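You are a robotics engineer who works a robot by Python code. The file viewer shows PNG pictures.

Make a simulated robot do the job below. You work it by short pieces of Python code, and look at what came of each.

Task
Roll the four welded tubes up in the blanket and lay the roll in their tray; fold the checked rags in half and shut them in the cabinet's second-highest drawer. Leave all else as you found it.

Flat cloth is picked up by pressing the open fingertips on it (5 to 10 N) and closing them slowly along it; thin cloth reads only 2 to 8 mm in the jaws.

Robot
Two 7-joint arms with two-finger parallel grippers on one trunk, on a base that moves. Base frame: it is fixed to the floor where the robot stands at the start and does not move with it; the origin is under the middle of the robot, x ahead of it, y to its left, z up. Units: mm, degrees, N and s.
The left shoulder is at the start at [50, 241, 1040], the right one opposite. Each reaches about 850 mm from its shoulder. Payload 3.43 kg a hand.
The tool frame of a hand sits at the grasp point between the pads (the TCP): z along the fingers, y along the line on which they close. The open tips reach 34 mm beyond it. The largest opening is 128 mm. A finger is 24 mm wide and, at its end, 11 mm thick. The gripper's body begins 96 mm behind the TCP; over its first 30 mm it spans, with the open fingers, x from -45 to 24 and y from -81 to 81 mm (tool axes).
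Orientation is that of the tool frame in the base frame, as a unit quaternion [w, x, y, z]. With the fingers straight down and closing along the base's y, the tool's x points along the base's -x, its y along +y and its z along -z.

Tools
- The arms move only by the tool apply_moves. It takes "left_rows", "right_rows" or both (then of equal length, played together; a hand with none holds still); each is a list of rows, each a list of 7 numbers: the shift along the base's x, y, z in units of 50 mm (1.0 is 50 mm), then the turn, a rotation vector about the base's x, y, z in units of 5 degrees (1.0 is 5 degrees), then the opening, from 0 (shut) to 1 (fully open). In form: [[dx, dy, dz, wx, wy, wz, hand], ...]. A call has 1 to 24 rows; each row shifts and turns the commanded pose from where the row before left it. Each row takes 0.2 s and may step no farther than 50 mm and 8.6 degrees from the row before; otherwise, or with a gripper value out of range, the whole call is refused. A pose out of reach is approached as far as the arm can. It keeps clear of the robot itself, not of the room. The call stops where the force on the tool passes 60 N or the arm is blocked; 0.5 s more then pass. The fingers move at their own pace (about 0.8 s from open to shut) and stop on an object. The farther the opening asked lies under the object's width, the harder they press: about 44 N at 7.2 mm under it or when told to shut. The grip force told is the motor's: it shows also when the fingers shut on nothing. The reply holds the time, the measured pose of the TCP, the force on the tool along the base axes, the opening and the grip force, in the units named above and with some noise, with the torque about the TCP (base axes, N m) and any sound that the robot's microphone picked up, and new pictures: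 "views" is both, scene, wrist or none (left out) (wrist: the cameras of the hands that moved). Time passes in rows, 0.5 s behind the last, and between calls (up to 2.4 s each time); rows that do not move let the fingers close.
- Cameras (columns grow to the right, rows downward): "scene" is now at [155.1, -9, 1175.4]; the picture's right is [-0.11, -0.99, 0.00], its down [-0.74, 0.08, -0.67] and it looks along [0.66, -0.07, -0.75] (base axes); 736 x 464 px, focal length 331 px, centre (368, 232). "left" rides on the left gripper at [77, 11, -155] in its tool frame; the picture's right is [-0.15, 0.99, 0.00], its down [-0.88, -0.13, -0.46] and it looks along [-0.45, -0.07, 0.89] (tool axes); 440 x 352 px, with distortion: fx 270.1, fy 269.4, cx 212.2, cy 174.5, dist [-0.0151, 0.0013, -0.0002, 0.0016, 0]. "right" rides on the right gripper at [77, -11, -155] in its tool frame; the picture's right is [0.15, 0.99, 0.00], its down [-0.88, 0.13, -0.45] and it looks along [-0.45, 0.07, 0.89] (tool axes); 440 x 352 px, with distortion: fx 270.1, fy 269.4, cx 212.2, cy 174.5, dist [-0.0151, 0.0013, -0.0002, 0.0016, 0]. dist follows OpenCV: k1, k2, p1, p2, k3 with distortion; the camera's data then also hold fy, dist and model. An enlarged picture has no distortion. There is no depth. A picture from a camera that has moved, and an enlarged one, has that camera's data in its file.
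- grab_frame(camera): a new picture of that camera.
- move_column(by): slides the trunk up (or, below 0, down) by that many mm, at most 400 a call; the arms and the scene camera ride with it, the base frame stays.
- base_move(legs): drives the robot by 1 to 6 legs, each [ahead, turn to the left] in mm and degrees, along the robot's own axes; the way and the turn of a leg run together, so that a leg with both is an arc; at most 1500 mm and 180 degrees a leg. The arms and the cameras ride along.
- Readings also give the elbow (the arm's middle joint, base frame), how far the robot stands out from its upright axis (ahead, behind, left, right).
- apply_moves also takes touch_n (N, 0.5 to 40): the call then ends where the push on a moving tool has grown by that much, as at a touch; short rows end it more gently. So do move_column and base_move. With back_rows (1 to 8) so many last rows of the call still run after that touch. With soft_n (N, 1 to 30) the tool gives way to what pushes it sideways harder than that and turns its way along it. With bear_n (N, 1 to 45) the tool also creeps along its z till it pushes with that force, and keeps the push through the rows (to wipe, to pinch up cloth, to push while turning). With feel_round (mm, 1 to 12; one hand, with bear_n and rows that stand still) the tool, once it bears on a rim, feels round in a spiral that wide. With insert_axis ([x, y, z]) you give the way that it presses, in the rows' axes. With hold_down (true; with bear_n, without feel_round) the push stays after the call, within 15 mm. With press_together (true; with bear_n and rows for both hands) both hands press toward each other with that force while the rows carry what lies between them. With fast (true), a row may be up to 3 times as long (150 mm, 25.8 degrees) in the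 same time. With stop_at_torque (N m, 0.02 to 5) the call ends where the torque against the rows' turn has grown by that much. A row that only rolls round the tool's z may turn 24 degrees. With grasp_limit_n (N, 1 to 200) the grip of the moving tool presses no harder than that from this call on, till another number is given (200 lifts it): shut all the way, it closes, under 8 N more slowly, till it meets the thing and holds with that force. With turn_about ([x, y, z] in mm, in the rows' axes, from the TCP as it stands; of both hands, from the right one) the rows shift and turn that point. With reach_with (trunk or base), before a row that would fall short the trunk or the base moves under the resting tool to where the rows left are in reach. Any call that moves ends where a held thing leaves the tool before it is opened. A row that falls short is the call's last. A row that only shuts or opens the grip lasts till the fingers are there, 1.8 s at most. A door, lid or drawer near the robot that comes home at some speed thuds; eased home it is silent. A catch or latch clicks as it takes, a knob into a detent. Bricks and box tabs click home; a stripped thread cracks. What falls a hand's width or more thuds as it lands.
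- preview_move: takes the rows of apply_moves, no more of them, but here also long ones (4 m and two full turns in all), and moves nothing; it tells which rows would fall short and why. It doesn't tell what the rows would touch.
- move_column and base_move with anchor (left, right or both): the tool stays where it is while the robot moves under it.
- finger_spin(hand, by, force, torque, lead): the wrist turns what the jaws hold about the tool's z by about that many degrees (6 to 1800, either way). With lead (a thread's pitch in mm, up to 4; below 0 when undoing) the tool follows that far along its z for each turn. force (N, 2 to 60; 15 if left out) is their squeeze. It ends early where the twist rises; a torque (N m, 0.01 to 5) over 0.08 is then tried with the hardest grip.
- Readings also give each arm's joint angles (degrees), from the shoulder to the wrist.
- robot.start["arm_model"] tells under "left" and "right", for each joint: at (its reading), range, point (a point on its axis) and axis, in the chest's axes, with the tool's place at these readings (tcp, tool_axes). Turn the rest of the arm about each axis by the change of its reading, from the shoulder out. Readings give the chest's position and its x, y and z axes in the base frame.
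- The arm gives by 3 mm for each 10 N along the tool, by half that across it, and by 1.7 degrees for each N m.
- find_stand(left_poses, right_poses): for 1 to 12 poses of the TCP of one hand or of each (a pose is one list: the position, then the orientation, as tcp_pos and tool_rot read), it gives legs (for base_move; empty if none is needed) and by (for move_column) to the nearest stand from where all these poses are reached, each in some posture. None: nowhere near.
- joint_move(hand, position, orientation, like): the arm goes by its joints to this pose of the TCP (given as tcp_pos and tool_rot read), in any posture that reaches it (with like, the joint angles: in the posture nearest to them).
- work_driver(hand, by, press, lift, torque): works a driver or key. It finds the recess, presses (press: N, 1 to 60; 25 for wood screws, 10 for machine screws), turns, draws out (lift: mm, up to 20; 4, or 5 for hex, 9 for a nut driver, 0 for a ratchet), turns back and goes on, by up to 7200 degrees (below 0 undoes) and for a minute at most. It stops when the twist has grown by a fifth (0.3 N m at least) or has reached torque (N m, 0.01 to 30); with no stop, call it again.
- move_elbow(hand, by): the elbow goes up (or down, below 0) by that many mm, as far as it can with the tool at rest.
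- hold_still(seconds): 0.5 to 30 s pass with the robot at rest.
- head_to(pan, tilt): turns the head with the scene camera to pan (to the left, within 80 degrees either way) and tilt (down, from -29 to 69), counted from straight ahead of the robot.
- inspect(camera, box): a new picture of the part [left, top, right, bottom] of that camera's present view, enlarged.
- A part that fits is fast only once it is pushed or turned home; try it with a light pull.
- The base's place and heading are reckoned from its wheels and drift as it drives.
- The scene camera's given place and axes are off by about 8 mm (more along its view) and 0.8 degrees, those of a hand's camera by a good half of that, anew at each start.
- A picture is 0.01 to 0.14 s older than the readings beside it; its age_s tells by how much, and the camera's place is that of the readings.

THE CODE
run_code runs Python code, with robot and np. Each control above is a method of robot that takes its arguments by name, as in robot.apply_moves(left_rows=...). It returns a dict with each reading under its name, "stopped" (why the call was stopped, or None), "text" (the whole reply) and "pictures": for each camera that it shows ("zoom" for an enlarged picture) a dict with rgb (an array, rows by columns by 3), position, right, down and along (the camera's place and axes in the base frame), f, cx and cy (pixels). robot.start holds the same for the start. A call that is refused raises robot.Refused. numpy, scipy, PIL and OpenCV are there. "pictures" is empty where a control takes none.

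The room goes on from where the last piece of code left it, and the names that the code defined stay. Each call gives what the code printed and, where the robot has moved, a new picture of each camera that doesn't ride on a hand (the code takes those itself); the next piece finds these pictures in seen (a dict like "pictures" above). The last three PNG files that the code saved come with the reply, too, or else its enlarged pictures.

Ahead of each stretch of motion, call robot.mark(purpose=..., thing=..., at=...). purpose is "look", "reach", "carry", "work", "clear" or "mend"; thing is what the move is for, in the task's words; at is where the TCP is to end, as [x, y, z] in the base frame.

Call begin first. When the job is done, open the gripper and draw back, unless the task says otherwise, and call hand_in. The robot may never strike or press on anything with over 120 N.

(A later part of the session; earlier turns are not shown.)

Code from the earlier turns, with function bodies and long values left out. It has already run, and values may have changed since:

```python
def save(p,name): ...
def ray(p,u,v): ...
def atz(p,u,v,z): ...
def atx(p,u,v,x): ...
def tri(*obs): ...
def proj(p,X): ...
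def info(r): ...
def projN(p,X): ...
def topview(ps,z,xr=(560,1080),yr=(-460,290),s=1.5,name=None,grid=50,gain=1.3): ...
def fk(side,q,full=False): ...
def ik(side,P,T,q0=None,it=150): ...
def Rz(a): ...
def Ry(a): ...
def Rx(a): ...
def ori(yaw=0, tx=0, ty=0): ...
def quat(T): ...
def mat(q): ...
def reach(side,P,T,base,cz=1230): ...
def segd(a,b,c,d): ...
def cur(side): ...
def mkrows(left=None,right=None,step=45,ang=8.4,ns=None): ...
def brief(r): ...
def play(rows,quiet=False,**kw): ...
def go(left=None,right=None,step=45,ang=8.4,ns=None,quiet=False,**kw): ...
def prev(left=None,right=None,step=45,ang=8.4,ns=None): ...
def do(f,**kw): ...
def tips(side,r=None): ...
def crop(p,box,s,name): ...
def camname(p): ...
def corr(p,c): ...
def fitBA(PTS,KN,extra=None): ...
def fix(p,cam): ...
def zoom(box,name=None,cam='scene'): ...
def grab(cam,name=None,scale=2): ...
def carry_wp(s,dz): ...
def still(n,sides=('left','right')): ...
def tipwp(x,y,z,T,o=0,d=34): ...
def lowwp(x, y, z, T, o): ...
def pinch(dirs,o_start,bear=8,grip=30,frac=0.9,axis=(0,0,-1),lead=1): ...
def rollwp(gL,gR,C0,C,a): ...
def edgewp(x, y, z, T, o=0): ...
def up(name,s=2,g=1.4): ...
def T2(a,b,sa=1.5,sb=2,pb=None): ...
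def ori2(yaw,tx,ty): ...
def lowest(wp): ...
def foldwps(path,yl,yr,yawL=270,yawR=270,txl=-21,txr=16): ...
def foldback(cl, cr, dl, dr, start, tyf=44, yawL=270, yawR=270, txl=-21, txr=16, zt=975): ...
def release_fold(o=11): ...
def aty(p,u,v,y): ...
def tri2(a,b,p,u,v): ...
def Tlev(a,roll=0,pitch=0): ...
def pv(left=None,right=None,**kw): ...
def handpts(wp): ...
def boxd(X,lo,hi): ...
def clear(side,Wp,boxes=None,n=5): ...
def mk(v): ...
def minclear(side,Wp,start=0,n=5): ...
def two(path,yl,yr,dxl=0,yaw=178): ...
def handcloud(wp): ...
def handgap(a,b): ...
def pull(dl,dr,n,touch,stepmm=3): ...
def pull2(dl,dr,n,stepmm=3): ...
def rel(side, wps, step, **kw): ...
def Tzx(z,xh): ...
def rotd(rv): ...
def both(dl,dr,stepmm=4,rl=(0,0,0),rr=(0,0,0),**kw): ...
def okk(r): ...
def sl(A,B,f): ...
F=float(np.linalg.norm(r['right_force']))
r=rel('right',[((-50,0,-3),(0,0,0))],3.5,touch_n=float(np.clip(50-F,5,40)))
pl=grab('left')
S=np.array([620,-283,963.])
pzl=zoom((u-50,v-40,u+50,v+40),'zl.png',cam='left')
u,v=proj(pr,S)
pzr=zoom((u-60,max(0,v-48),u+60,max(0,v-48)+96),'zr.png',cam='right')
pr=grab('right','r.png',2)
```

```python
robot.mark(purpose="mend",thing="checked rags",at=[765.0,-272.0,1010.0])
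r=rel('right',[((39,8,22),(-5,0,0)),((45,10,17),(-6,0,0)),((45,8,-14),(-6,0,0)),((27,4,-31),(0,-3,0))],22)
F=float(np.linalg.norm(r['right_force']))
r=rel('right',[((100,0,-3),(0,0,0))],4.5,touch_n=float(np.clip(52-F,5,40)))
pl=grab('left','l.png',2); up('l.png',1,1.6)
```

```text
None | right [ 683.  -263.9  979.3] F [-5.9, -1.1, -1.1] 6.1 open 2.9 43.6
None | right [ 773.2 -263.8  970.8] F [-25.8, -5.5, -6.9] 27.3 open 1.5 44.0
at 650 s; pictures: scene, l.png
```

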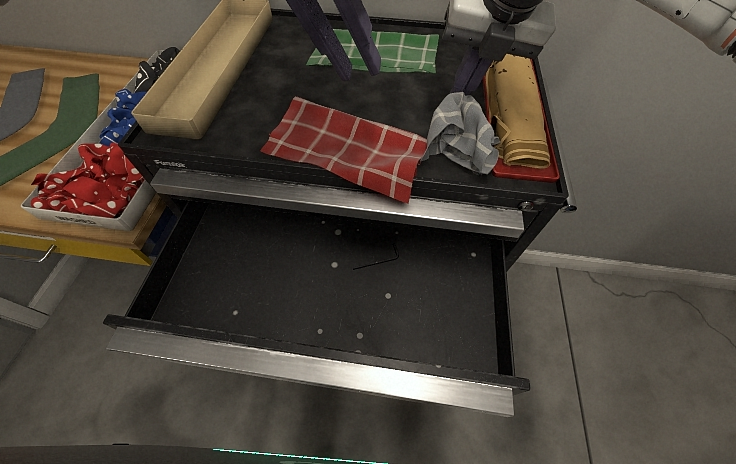

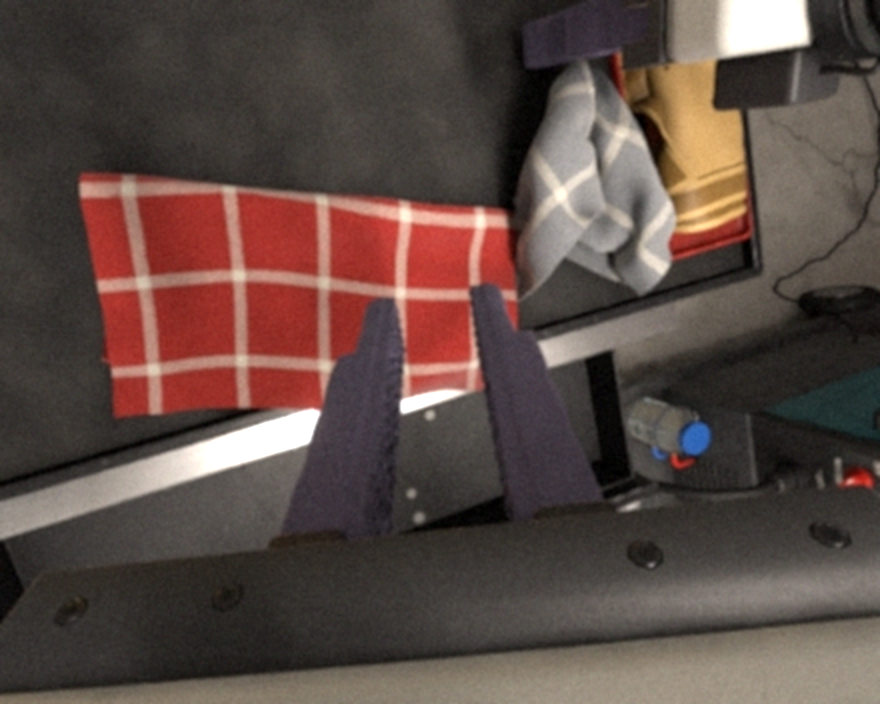

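```python
pl=grab('left'); pr=grab('right','r.png',2); up('r.png',1,1.5)
pzs=zoom((295,15,455,90),'zs.png'); up('zs.png',1.5,1.6)
TgL=ori2(180,3,30); TgR=ori2(180,-3,30)
PR,TR,_=cur('right')
WL=[tipwp(700,-80,1085,sl(cur('left')[1],TgL,0.3),40),tipwp(760,-40,1060,sl(cur('left')[1],TgL,0.6),48),tipwp(862,0,1005,TgL,48)]
WR=[(PR+[2,0,3],TR,30),tipwp(795,-255,1015,sl(TR,TgR,0.4),44),tipwp(862,-212,1005,TgR,48)]
print(pv(left=WL+[lowwp(880,0,960,TgL,48)],right=WR+[lowwp(880,-212,960,TgR,48)]))
print([handgap(a,b) for a,b in zip(WL,WR)]); clear('right',WR+[lowwp(880,-212,962,TgR,48)]); clear('left',WL)
```

```text
right hand would fall short: row 8, 9 (row 8: the arm is stretched; short by 4.0 mm and 0.0 degrees; no clear posture reaches the last pose from here; it does with the base 100.0 mm ahead and 0.0 to the left; it does with the tool turned by [17.0, -21.0, 12.0] degrees about the base axes; with reach_with the robot looks for a place from which the rows are in reach)
[80, 78, 30]
[ 775. -264.  974.] {'cab': (0, 106), 'tray': (10, 55)}
[ 795. -255. 1015.] {'cab': (7, 117), 'tray': (11, 66)}
[ 862. -212. 1005.] {'cab': (28, 109), 'tray': (27, 83)}
[ 890. -212.  968.] {'cab': (0, 72), 'tray': (59, 49)}
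[ 700.  -80. 1085.] {}
[ 760.  -40. 1060.] {}
[ 862.    0. 1005.] {'cab': (28, 109)}
at 650 s; pictures: scene, r.png, zs.png
```

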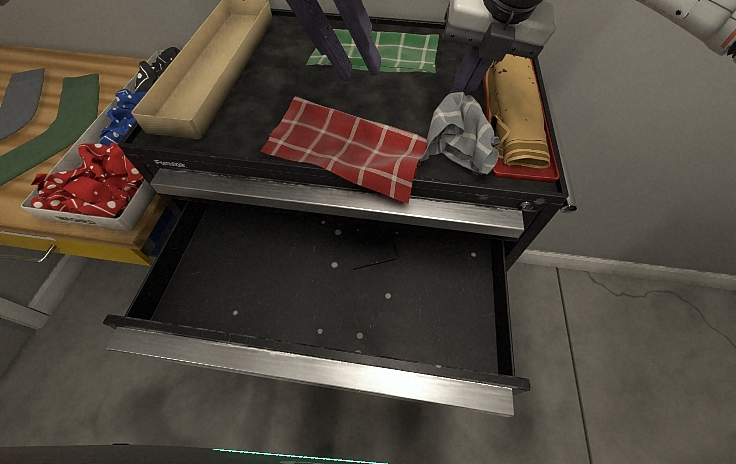

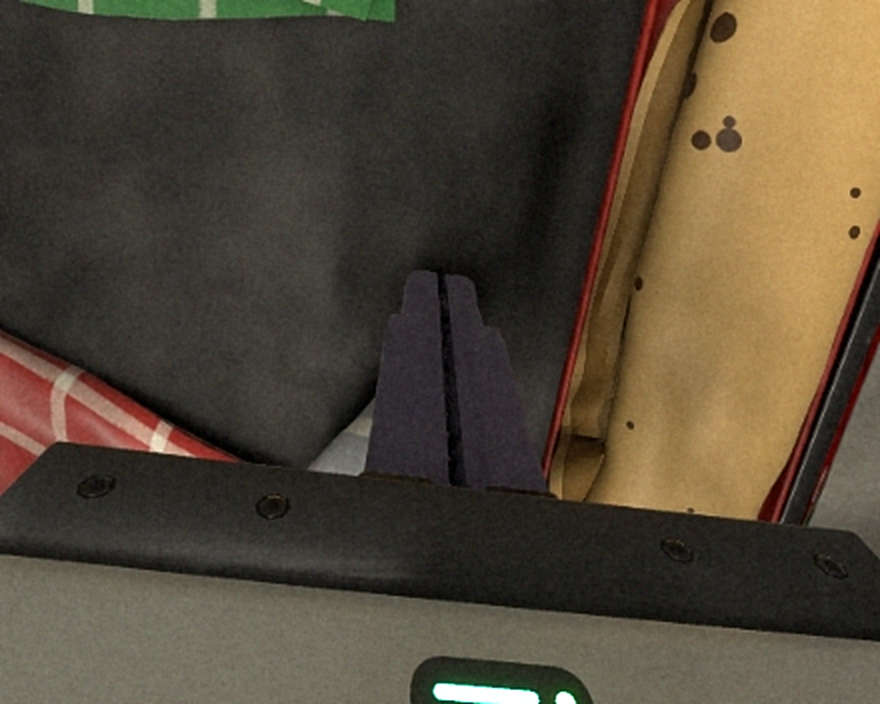

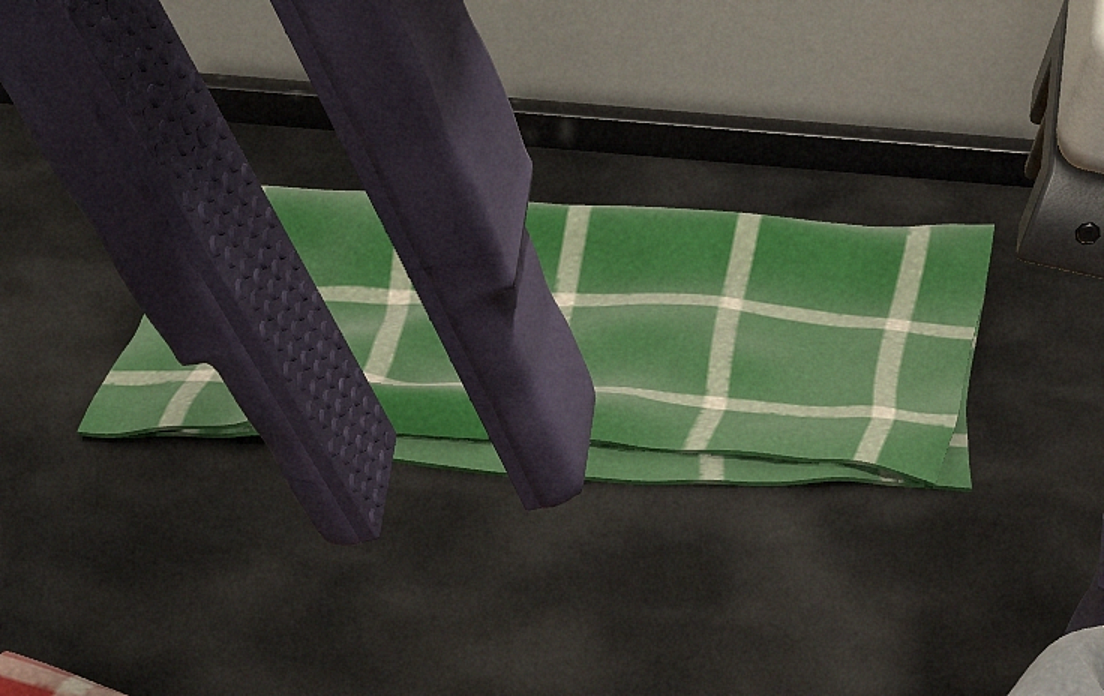

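```python
TgL=ori2(180,-3,36); TgR=ori2(180,3,36)
PR,TR,_=cur('right'); PL,TL,_=cur('left')
print(pv(left=[tipwp(862,0,1005,TgL,48),lowwp(880,0,957,TgL,48)],right=[tipwp(862,-212,1005,TgR,48),lowwp(880,-212,957,TgR,48)]))
robot.mark(purpose="clear",thing="checked rags",at=[770.0,-262.0,1040.0])
r=both((10,10,0),(-11,-2,5),15)
PR,TR,_=cur('right'); PL,TL,_=cur('left')
WL=[(PL+[25,20,-3],sl(TL,TgL,0.15),36),tipwp(750,-50,1065,sl(TL,TgL,0.55),48),tipwp(855,0,1012,TgL,48)]
WR=[(PR+[3,0,4],TR,30),tipwp(795,-252,1015,sl(TR,TgR,0.4),44),tipwp(855,-212,1012,TgR,48)]
t=pv(left=WL,right=WR); print(t,[handgap(a,b) for a,b in zip(WL,WR)])
robot.mark(purpose="reach",thing="checked rags",at=[float(x) for x in WL[-1][0]])
if 'every row' in t: r=go(left=WL,right=WR,step=35,ns=[2,0,0])
pl=grab('left','l.png',2); up('l.png',1,1.4); pr=grab('right','r.png',2); up('r.png',1,1.4)
```

```text
every row is in reach
None
  left [ 658.7 -110.8 1093.7] F [-1.3, 0.7, 0.7] 1.6 open 0.0 33.6
  right [ 767.9 -265.2  977.8] F [-14.2, -3.3, -5.3] 15.5 open 1.5 43.9
  sum [-15.5  -2.6  -4.6] 16.4 gap 74
every row is in reach [74, 85, 64]
t=654.8 stop=None
 L P=[834.6, 1.9, 1039.2] z=[ 0.58 -0.05 -0.81] x=[0.81 0.   0.58] F=[0.4, 0.4, 0.5] open=48.1 grip=0.1 q=[81, 20, -71, 59, -122, 68, 35]
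 R P=[840.9, -213.4, 1043.7] z=[ 0.6   0.05 -0.8 ] x=[ 0.8 -0.   0.6] F=[1.4, -2.1, -0.9] open=47.6 grip=0.1 q=[90, 9, -89, 54, 62, -65, -126]
 base [115.3, -187.5, 2.9] chest z 1224
 >> left joints allow a turn about the tool's z of: [210.0, -160.0]
 >> right joints allow a turn about the tool's z of: [330.0, -50.0]
 >> stops so far: 5, the hardest at 62 N
at 655 s; pictures: scene, l.png, r.png
```

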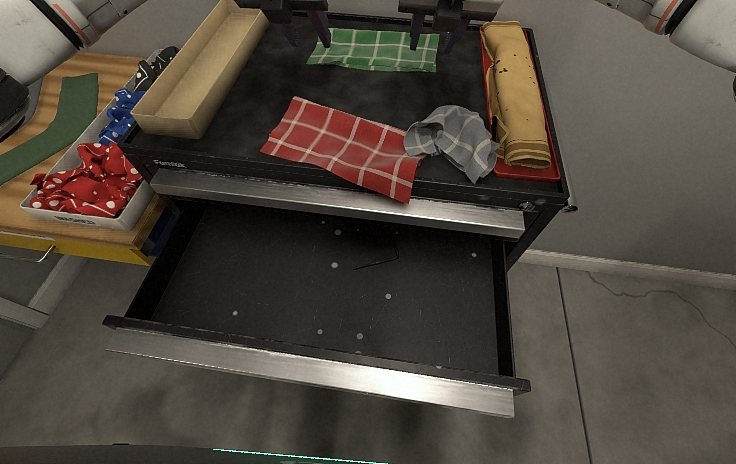

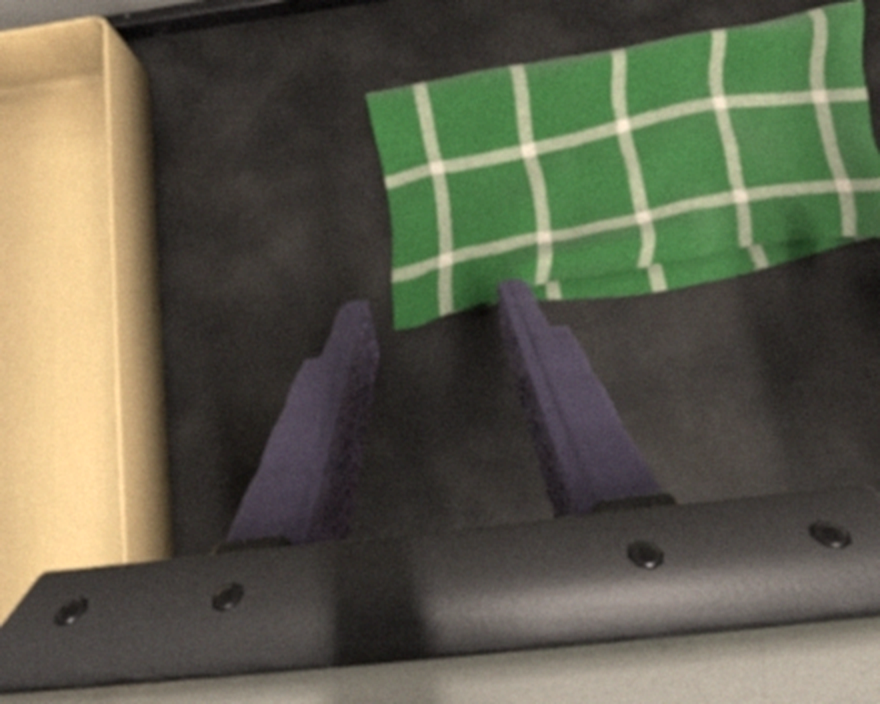

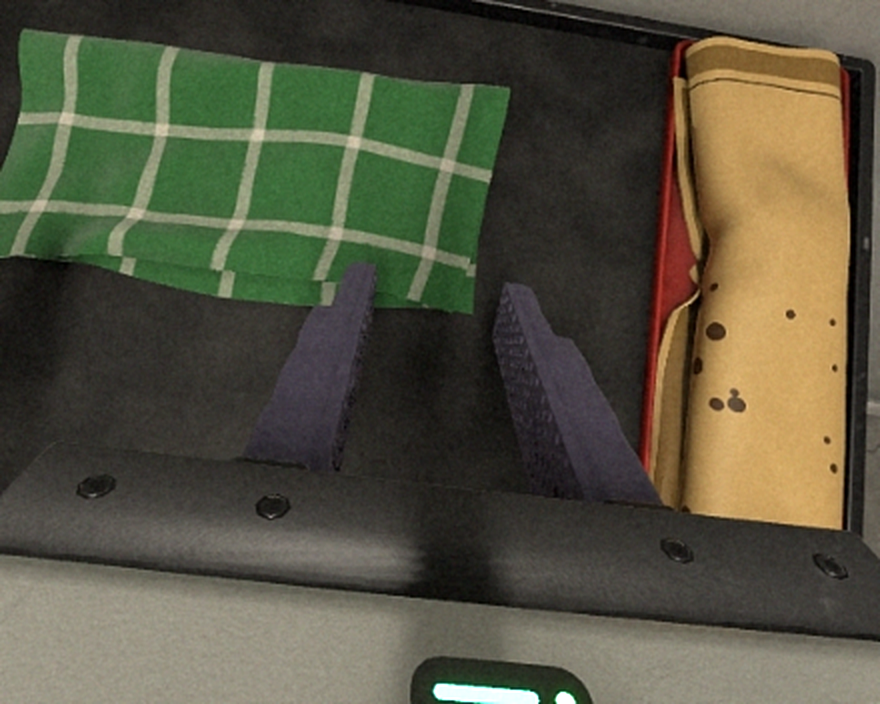

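```python
pzl=zoom((170,100,290,196),'zl.png',cam='left'); up('zl.png',2,1.5)
pzr=zoom((150,90,270,186),'zr.png',cam='right'); up('zr.png',2,1.5)
for nm,p,pts in (('L',pl,[(395,329),(392,278),(386,185),(367,93),(540,285),(548,297)]),('R',pr,[(472,313),(475,268),(490,178),(510,87),(452,310),(412,298),(325,279),(328,304)])):
    print(nm,[np.round(atz(p,u/2,v/2,962)[:2],1).tolist() for u,v in pts])
print(tri((pl,650/2,265/2),(pr,217/2,268/2)),tri((pl,657/2,290/2),(pr,225/2,297/2)),tri((pl,642/2,217/2),(pr,232/2,222/2)),tri((pl,623/2,125/2),(pr,259/2,134/2)))
```

```text
L [[863.0, 19.8], [888.2, 17.7], [936.2, 13.8], [987.9, 16.4], [873.1, -51.9], [866.6, -54.5]]
R [[872.3, -231.0], [895.3, -229.5], [944.3, -230.8], [997.6, -234.7], [872.3, -221.1], [875.2, -200.9], [878.0, -157.3], [865.8, -161.0]]
(array([ 874.586, -104.807,  962.732]), [0.5, 0.5]) (array([ 863.08 , -108.703,  954.892]), [0.0, 0.0]) (array([ 899.24 , -106.703,  961.678]), [0.6, 0.6]) (array([ 949.928, -109.213,  958.551]), [0.6, 0.6])
at 655 s; pictures: zl.png, zr.png
```

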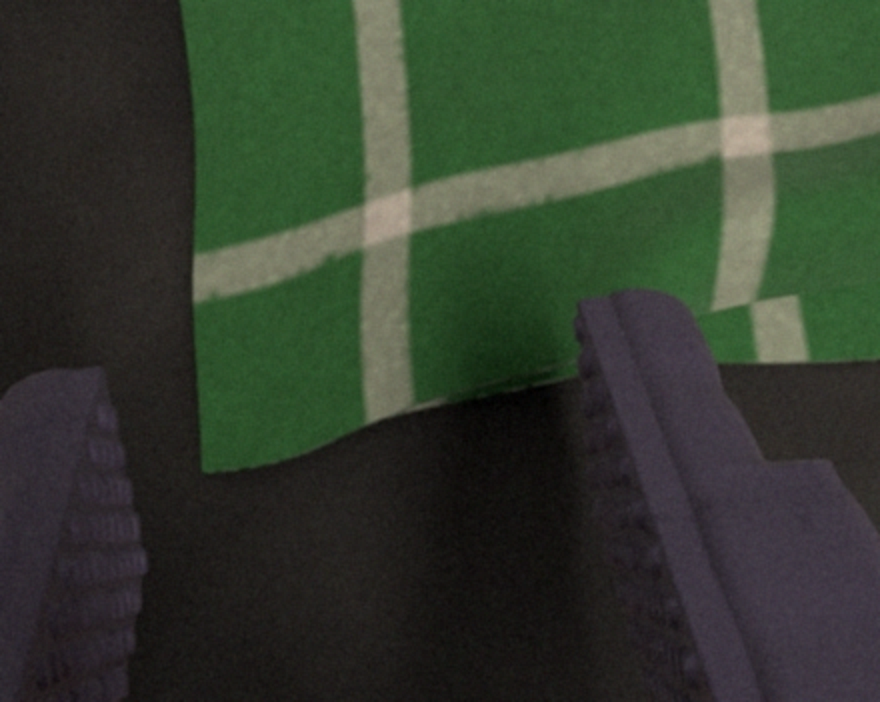

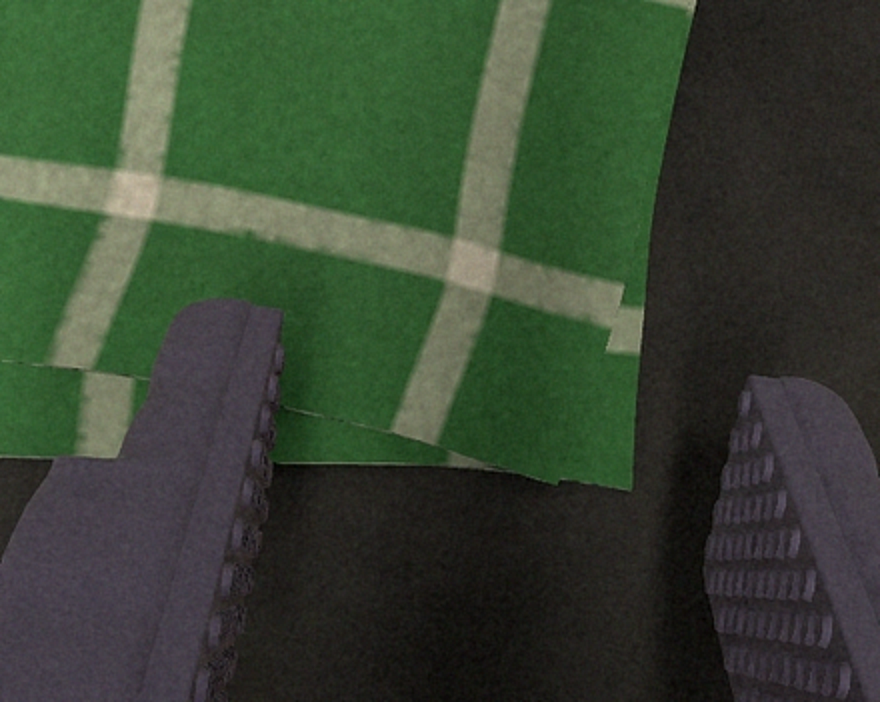

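```python
def hump(dirs,o0,o1=12,bear=6,lead=3,st=4.5):
    ops=[o0]*lead+list(np.linspace(o0,o1,int(np.ceil((o0-o1)/st))+1)[1:])+[o1]
    rows={s:[] for s in dirs}; p=o0
    for o in ops:
        d=(p-o)/2; p=o
        for s in dirs: rows[s].append([*(float(x) for x in np.array(dirs[s])*d/50),0,0,0,float(o/128)])
    return play(rows,bear_n=bear,insert_axis=[0,0,-1],grasp_limit_n=200)
WL=[lowwp(884,-2,978,TgL,48),lowwp(890,-2,966,TgL,48)]
WR=[lowwp(888,-210,978,TgR,48),lowwp(894,-210,966,TgR,48)]
t=pv(left=WL+[lowwp(890,-20,954,TgL,48)],right=WR+[lowwp(894,-192,954,TgR,48)]); print(t,handgap(lowwp(890,-20,954,TgL,12),lowwp(894,-192,954,TgR,12)))
if 'every row' in t:
    robot.mark(purpose="reach",thing="checked rags",at=[float(x) for x in WL[-1][0]])
    r=go(left=WL,right=WR,step=[20,7],quiet=True)
    print(r['left_force'],r['right_force'])
    r=hump({'left':(0,-1,0),'right':(0,1,0)},48)
    print(lowest(cur('left')),lowest(cur('right')))
    pzl=zoom((160,100,280,196),'zl.png',cam='left'); up('zl.png',2,1.6)
    pzr=zoom((160,100,280,196),'zr.png',cam='right'); up('zr.png',2,1.6)
    pzs=zoom((295,15,455,90),'zs.png'); up('zs.png',1.5,1.6)
```

```text
every row is in reach 24
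[-1.5, 0.5, 1.4] [0.9, 0.4, 0.6]
t=659.6 stop=None
 L P=[879.0, -17.1, 994.1] z=[ 0.6  -0.05 -0.8 ] x=[0.8 0.  0.6] F=[1.1, 2.7, 5.6] open=11.2 grip=1.0 q=[80, 6, -71, 33, -121, 56, 25]
 R P=[884.3, -194.2, 995.4] z=[ 0.59  0.06 -0.8 ] x=[ 0.8  -0.    0.59] F=[-0.1, -2.5, 6.8] open=11.6 grip=2.3 q=[85, -11, -84, 11, 67, -53, -148]
 base [115.3, -187.5, 2.9] chest z 1224
 >> left joints allow a turn about the tool's z of: [200.0, -150.0]
 >> right joints allow a turn about the tool's z of: [320.0, -20.0]
 >> stops so far: 5, the hardest at 62 N
(959.6, 1022.3) (960.7, 1023.6)
at 660 s; pictures: scene, zl.png, zr.png, zs.png
```

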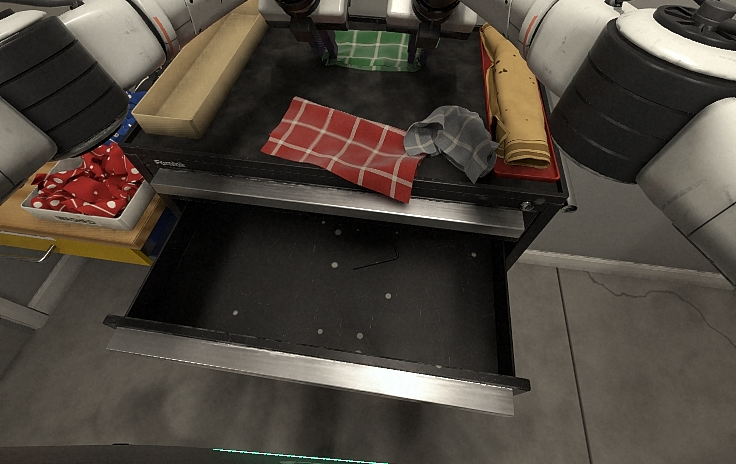

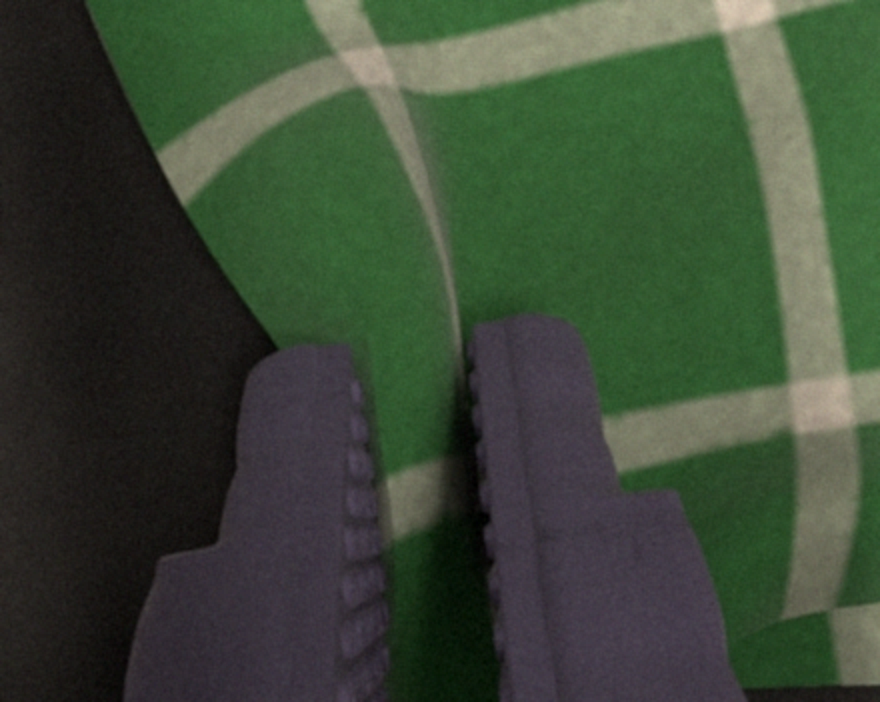

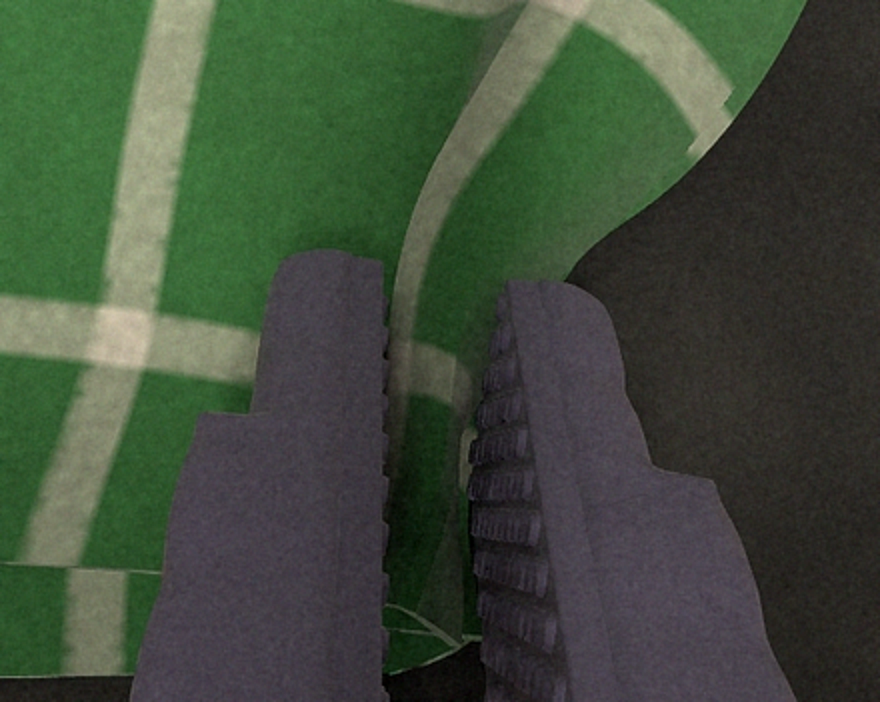

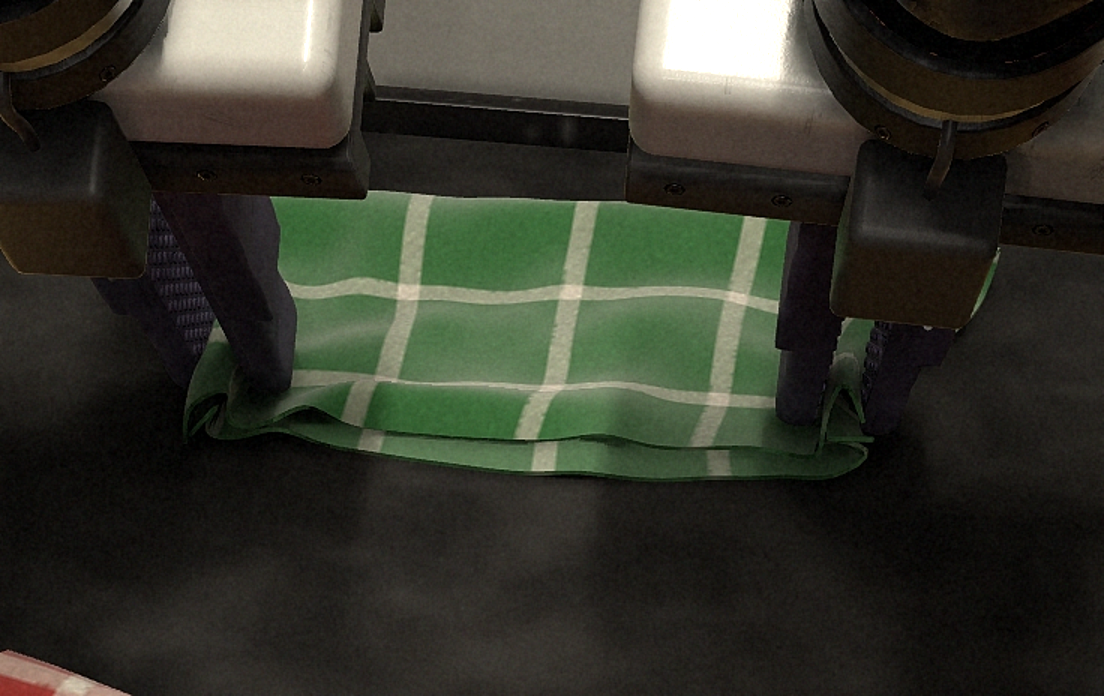

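```python
robot.mark(purpose="carry",thing="checked rags",at=[490.0,-19.0,805.0])
o=12/128
rows={s:[[0,0,6.5/50,0,0,0,o],[0,0,0,0,0,0,0]] for s in ('left','right')}
r=play(rows)
print(lowest(cur('left')),lowest(cur('right')))
r=both((-14,2,30),(-14,-2,30),5,touch_n=8)
pzs=zoom((295,5,455,100),'zs.png'); up('zs.png',1.5,1.6)
```

```text
t=664.8 stop=None
 L P=[879.1, -17.1, 995.7] z=[ 0.59 -0.05 -0.81] x=[0.81 0.   0.59] F=[1.6, 0.5, 0.1] open=3.6 grip=14.2 q=[80, 6, -71, 34, -121, 57, 25]
 R P=[883.6, -194.4, 996.3] z=[ 0.58  0.06 -0.81] x=[ 0.81 -0.01  0.58] F=[1.1, 0.4, 0.2] open=3.6 grip=14.7 q=[85, -12, -84, 11, 67, -54, -149]
 base [115.3, -187.5, 2.9] chest z 1224
 >> left joints allow a turn about the tool's z of: [200.0, -150.0]
 >> right joints allow a turn about the tool's z of: [320.0, -20.0]
 >> stops so far: 5, the hardest at 62 N
(961.2, 1024.7) (961.7, 1026.6)
None
  left [885.5 -17.4 998.3] F [-0.6, 0.1, -1.8] 1.9 open 3.6 13.7
  right [ 888.8 -194.3  998. ] F [0.2, 2.1, -1.7] 2.7 open 3.6 14.7
  sum [-0.4  2.2 -3.5] 4.2 gap 29
at 667 s; pictures: scene, zs.png
```

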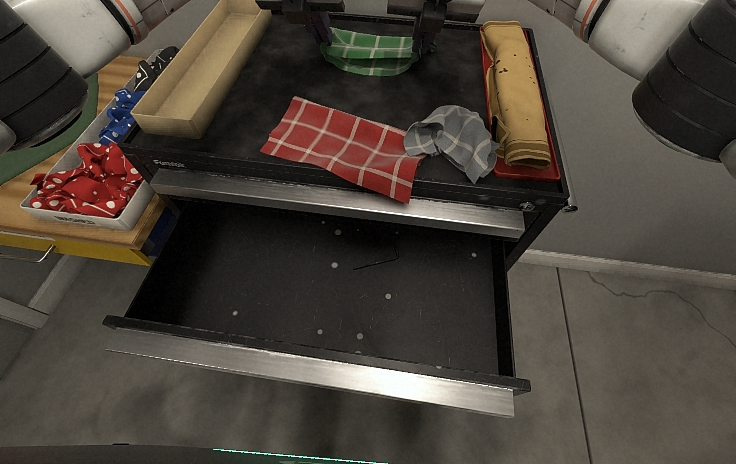

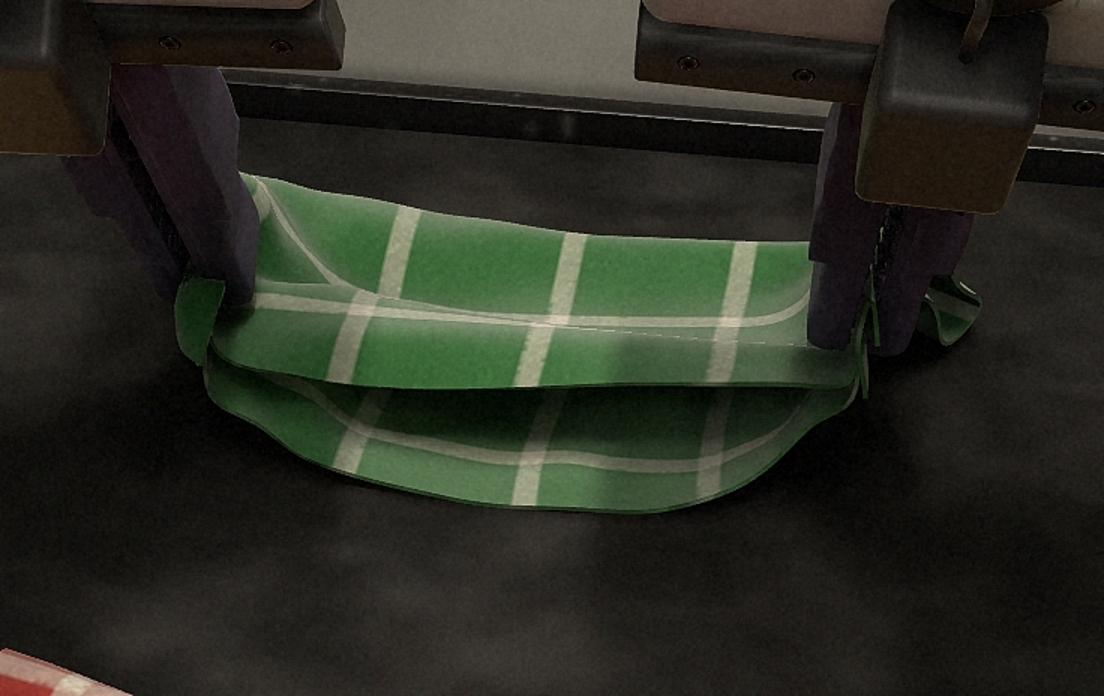

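```python
def two2(path,sep=177,o=0,tx=3):
    return [tipwp(x,y+sep/2,z,ori2(180,-tx,t),o) for x,y,z,t in path],[tipwp(x,y-sep/2,z,ori2(180,tx,t),o) for x,y,z,t in path]
for yc in (38,20,-237):
  for tf in (15,8):
    carry=[(850,-98,1060,33),(770,-98+(yc+98)*0.25,1128,28),(640,-98+(yc+98)*0.7,1135,22),(525,yc,1085,17),(490,yc,1000,tf),(488,yc,890,tf)]
    lay=[(478,yc,850,tf),(455,yc,812,tf),(430,yc,785,tf),(415,yc,775,tf)]
    WL,WR=two2(carry+lay)
    print(yc,tf,pv(left=WL,right=WR)[:260])
```

```text
38 15 every row is in reach
38 8 every row is in reach
20 15 every row is in reach
20 8 every row is in reach
-237 15 every row is in reach
-237 8 every row is in reach
at 667 s; pictures: scene
```

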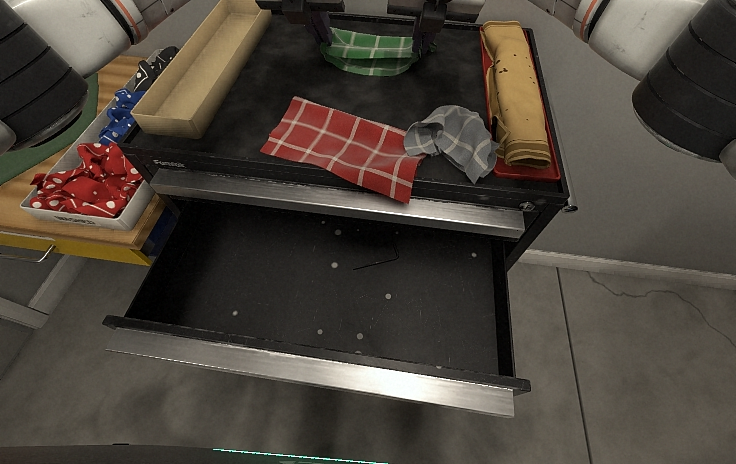

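```python
yc=40;tf=14
carry=[(850,-98,1060,33),(770,-65,1128,28),(640,0,1135,22),(525,yc,1085,17),(490,yc,1000,tf),(488,yc,900,tf)]
WL,WR=two2(carry)
clear('left',WL); clear('right',WR)
robot.mark(purpose="carry",thing="checked rags",at=[407.0,130.0,808.0])
r=go(left=WL,right=WR,step=[22,35,45,45,40,30])
pl=grab('left','l.png',2); up('l.png',1,1.5); pr=grab('right','r.png',2); up('r.png',1,1.5)
```

```text
[ 850.  -10. 1060.] {'cab': (34, 100)}
[ 770.   24. 1128.] {}
[ 640.   88. 1135.] {}
[ 525.  128. 1085.] {}
[ 490.  128. 1000.] {}
[488. 128. 900.] {'h1': (52, 121)}
[ 850. -186. 1060.] {'cab': (34, 101)}
[ 770. -154. 1128.] {}
[ 640.  -88. 1135.] {}
[ 525.  -48. 1085.] {}
[ 490.  -48. 1000.] {}
[488. -48. 900.] {'h1': (52, 121)}
t=672.6 stop=None
 L P=[479.0, 130.1, 933.2] z=[ 0.24 -0.04 -0.97] x=[ 0.97 -0.    0.24] F=[-0.6, 1.8, 1.6] open=3.6 grip=14.2 q=[57, 76, -69, 130, -111, 76, 51]
 R P=[479.4, -50.7, 932.7] z=[ 0.25  0.05 -0.97] x=[0.97 0.01 0.25] F=[0.8, 1.4, 0.5] open=3.6 grip=14.8 q=[82, -5, -95, 95, 67, -86, -75]
 base [115.3, -187.5, 2.9] chest z 1226
 >> left joints allow a turn about the tool's z of: [220.0, -120.0]
 >> right joints allow a turn about the tool's z of: [270.0, -100.0]
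 >> stops so far: 5, the hardest at 62 N
at 673 s; pictures: scene, l.png, r.png
```

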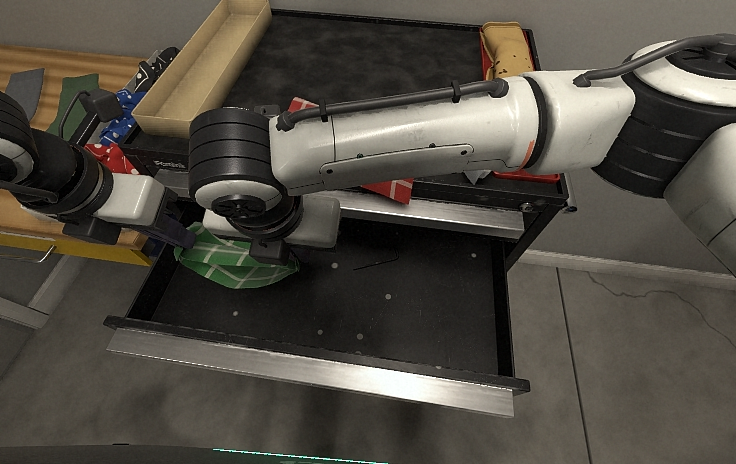

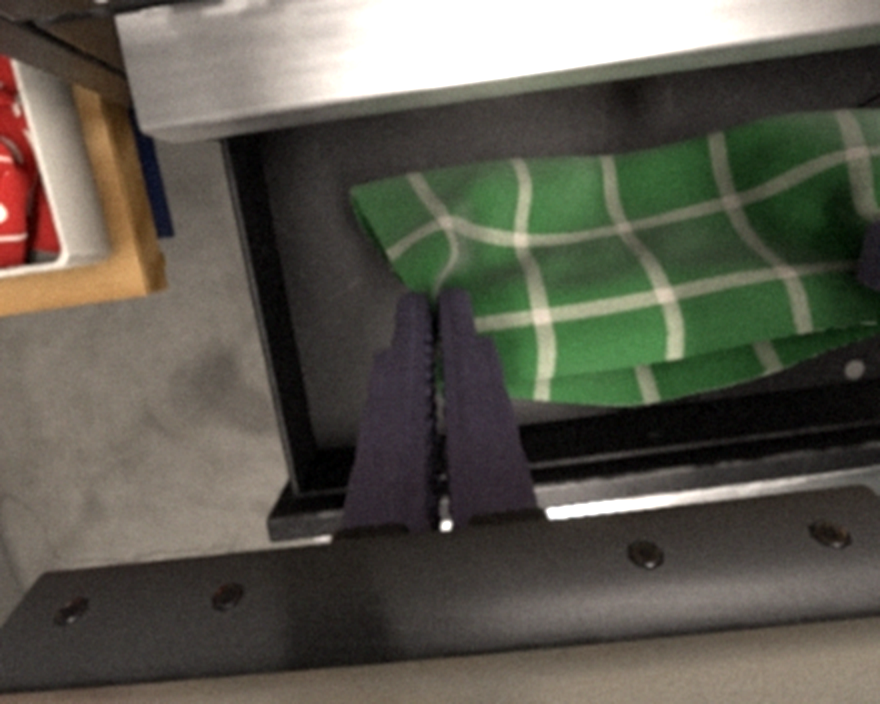

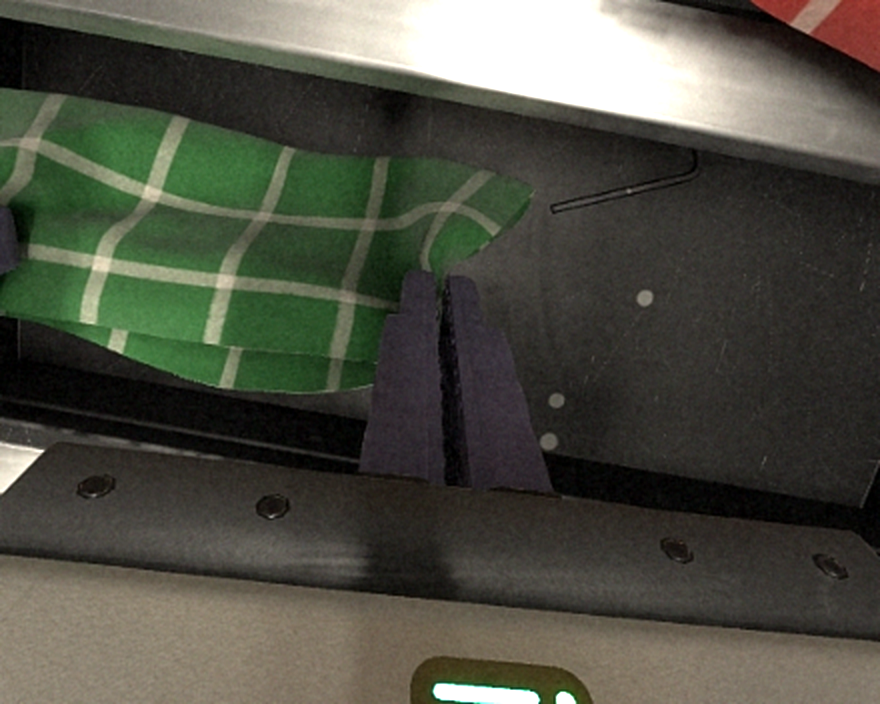

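```python
print(tri((pl,608/2,157/2),(pr,288/2,148/2)),tri((pl,520/2,160/2),(pr,180/2,117/2)),tri((pl,716/2,134/2),(pr,381/2,158/2)))
print('bottom open edge',tri((pl,652/2,403/2),(pr,228/2,387/2)),'top open edge',tri((pl,675/2,358/2),(pr,213/2,343/2)))
print('front wall foot',np.round(atz(pl,600/2,421/2,765),1),np.round(atz(pr,650/2,470/2,765),1),'key',np.round(atz(pr,552/2,210/2,767),1))
```

```text
(array([541.122,  33.529, 828.834]), [0.5, 0.5]) (array([545.089,  79.435, 846.228]), [0.5, 0.5]) (array([542.695, -13.5  , 839.614]), [0.4, 0.4])
bottom open edge (array([429.208,  37.879, 872.439]), [0.7, 0.7]) top open edge (array([456.032,  37.049, 896.734]), [0.2, 0.2])
front wall foot [377.7  30.9 765. ] [ 379.7 -216.1  765. ] key [ 537.3 -113.1  767. ]
at 673 s; pictures: none, as the robot has not moved
```

```python
lay=[(484,yc,845,tf),(466,yc,812,tf),(445,yc,788,tf),(428,yc,776,tf)]
WL,WR=two2(lay)
clear('left',WL); clear('right',WR)
r=go(left=WL,right=WR,step=[28,14,10,8])
pl=grab('left','l.png',2); up('l.png',1,1.5); pr=grab('right','r.png',2); up('r.png',1,1.5)
```

```text
[484. 128. 845.] {'h1': (55, 86)}
[466. 128. 812.] {}
[445. 128. 788.] {'h1': (99, 58), 'h2': (49, 59), 'dL': (58, 57), 'dF': (43, 57)}
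[428. 128. 776.] {'h1': (124, 59), 'h2': (29, 47), 'dL': (56, 45), 'dF': (23, 45)}
[484. -48. 845.] {'h1': (55, 86)}
[466. -48. 812.] {}
[445. -48. 788.] {'h1': (99, 58), 'h2': (49, 59), 'dF': (43, 57)}
[428. -48. 776.] {'h1': (124, 59), 'h2': (29, 47), 'dF': (23, 45)}
t=675.5 stop=None
 L P=[420.2, 130.5, 809.0] z=[ 0.24 -0.05 -0.97] x=[0.97 0.   0.24] F=[1.8, -0.5, 0.4] open=3.6 grip=14.2 q=[42, 77, -82, 129, -136, 57, 60]
 R P=[419.8, -50.8, 809.1] z=[ 0.24  0.06 -0.97] x=[ 0.97 -0.    0.24] F=[1.5, 0.4, 2.0] open=3.6 grip=14.7 q=[70, -9, -109, 93, 54, -78, -65]
 base [115.3, -187.5, 2.9] chest z 1226
 >> left joints allow a turn about the tool's z of: [240.0, -110.0]
 >> right joints allow a turn about the tool's z of: [210.0, -110.0]
 >> stops so far: 5, the hardest at 62 N
at 676 s; pictures: scene, l.png, r.png
```

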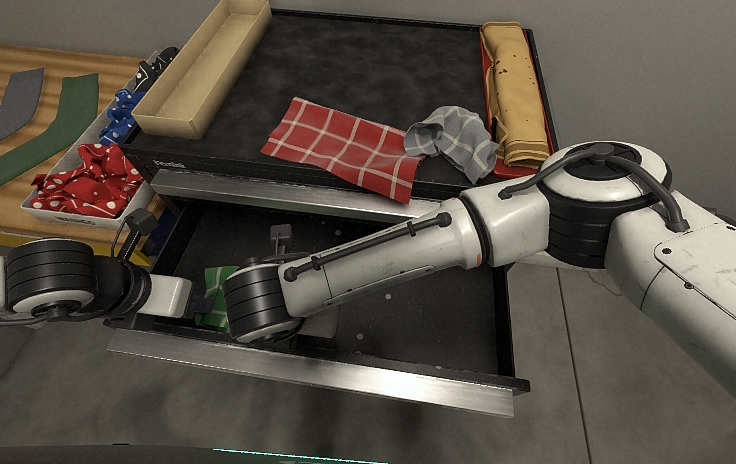

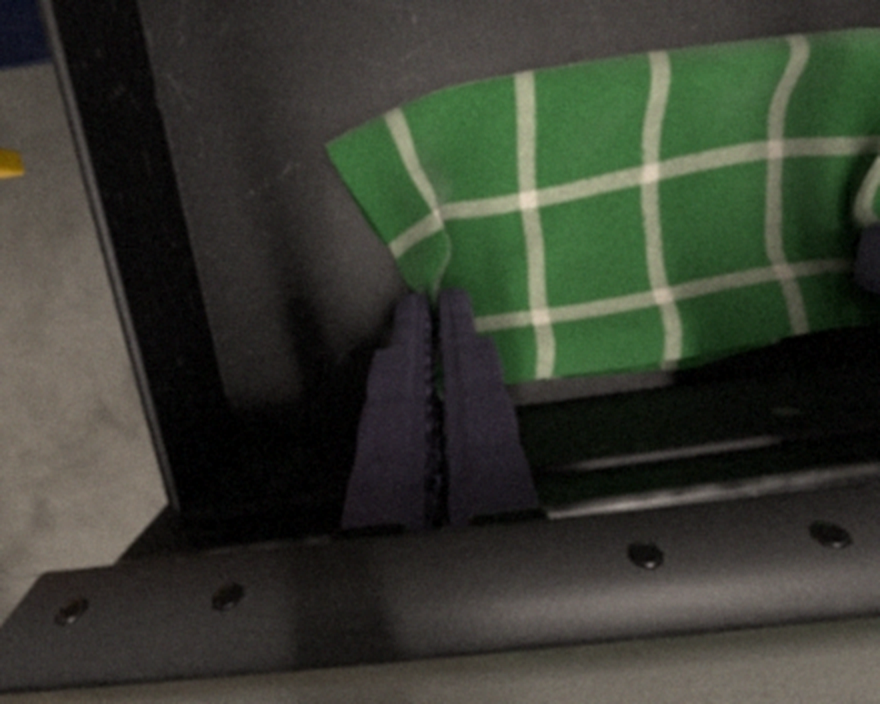

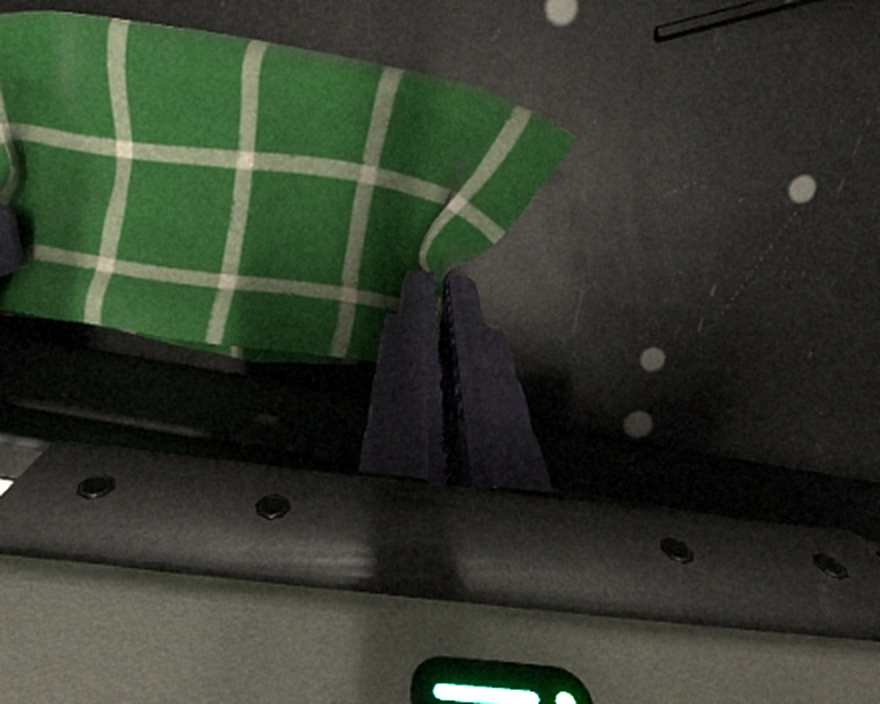

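```python
robot.mark(purpose="clear",thing="checked rags",at=[455.0,135.0,985.0])
WL=[tipwp(428,yc+88.5+18,779,ori2(180,-3,tf),44),tipwp(436,yc+88.5+22,830,ori2(180,-3,tf),44),tipwp(470,yc+85,960,ori2(180,-3,tf),40)]
WR=[tipwp(428,yc-88.5-18,779,ori2(180,3,tf),44),tipwp(436,yc-88.5-22,830,ori2(180,3,tf),44),tipwp(470,yc-150,960,ori2(180,3,tf),40)]
print(pv(left=WL,right=WR))
r=go(left=WL,right=WR,step=[7,25,45])
pl=grab('left','l.png',2); up('l.png',1,1.5); pr=grab('right','r.png',2); up('r.png',1,1.5)
```

```text
every row is in reach
t=678.6 stop=None
 L P=[461.8, 126.9, 992.0] z=[ 0.24 -0.05 -0.97] x=[0.97 0.   0.24] F=[-1.0, 1.6, -1.2] open=40.6 grip=0.0 q=[62, 79, -61, 135, -101, 83, 51]
 R P=[462.5, -111.9, 992.9] z=[ 0.24  0.05 -0.97] x=[0.97 0.   0.24] F=[1.0, 2.0, -1.3] open=39.8 grip=0.0 q=[88, 5, -89, 111, 74, -92, -71]
 base [115.3, -187.5, 2.9] chest z 1226
 >> left joints allow a turn about the tool's z of: [220.0, -120.0]
 >> right joints allow a turn about the tool's z of: [250.0, -100.0]
 >> stops so far: 5, the hardest at 62 N
at 679 s; pictures: scene, l.png, r.png
```

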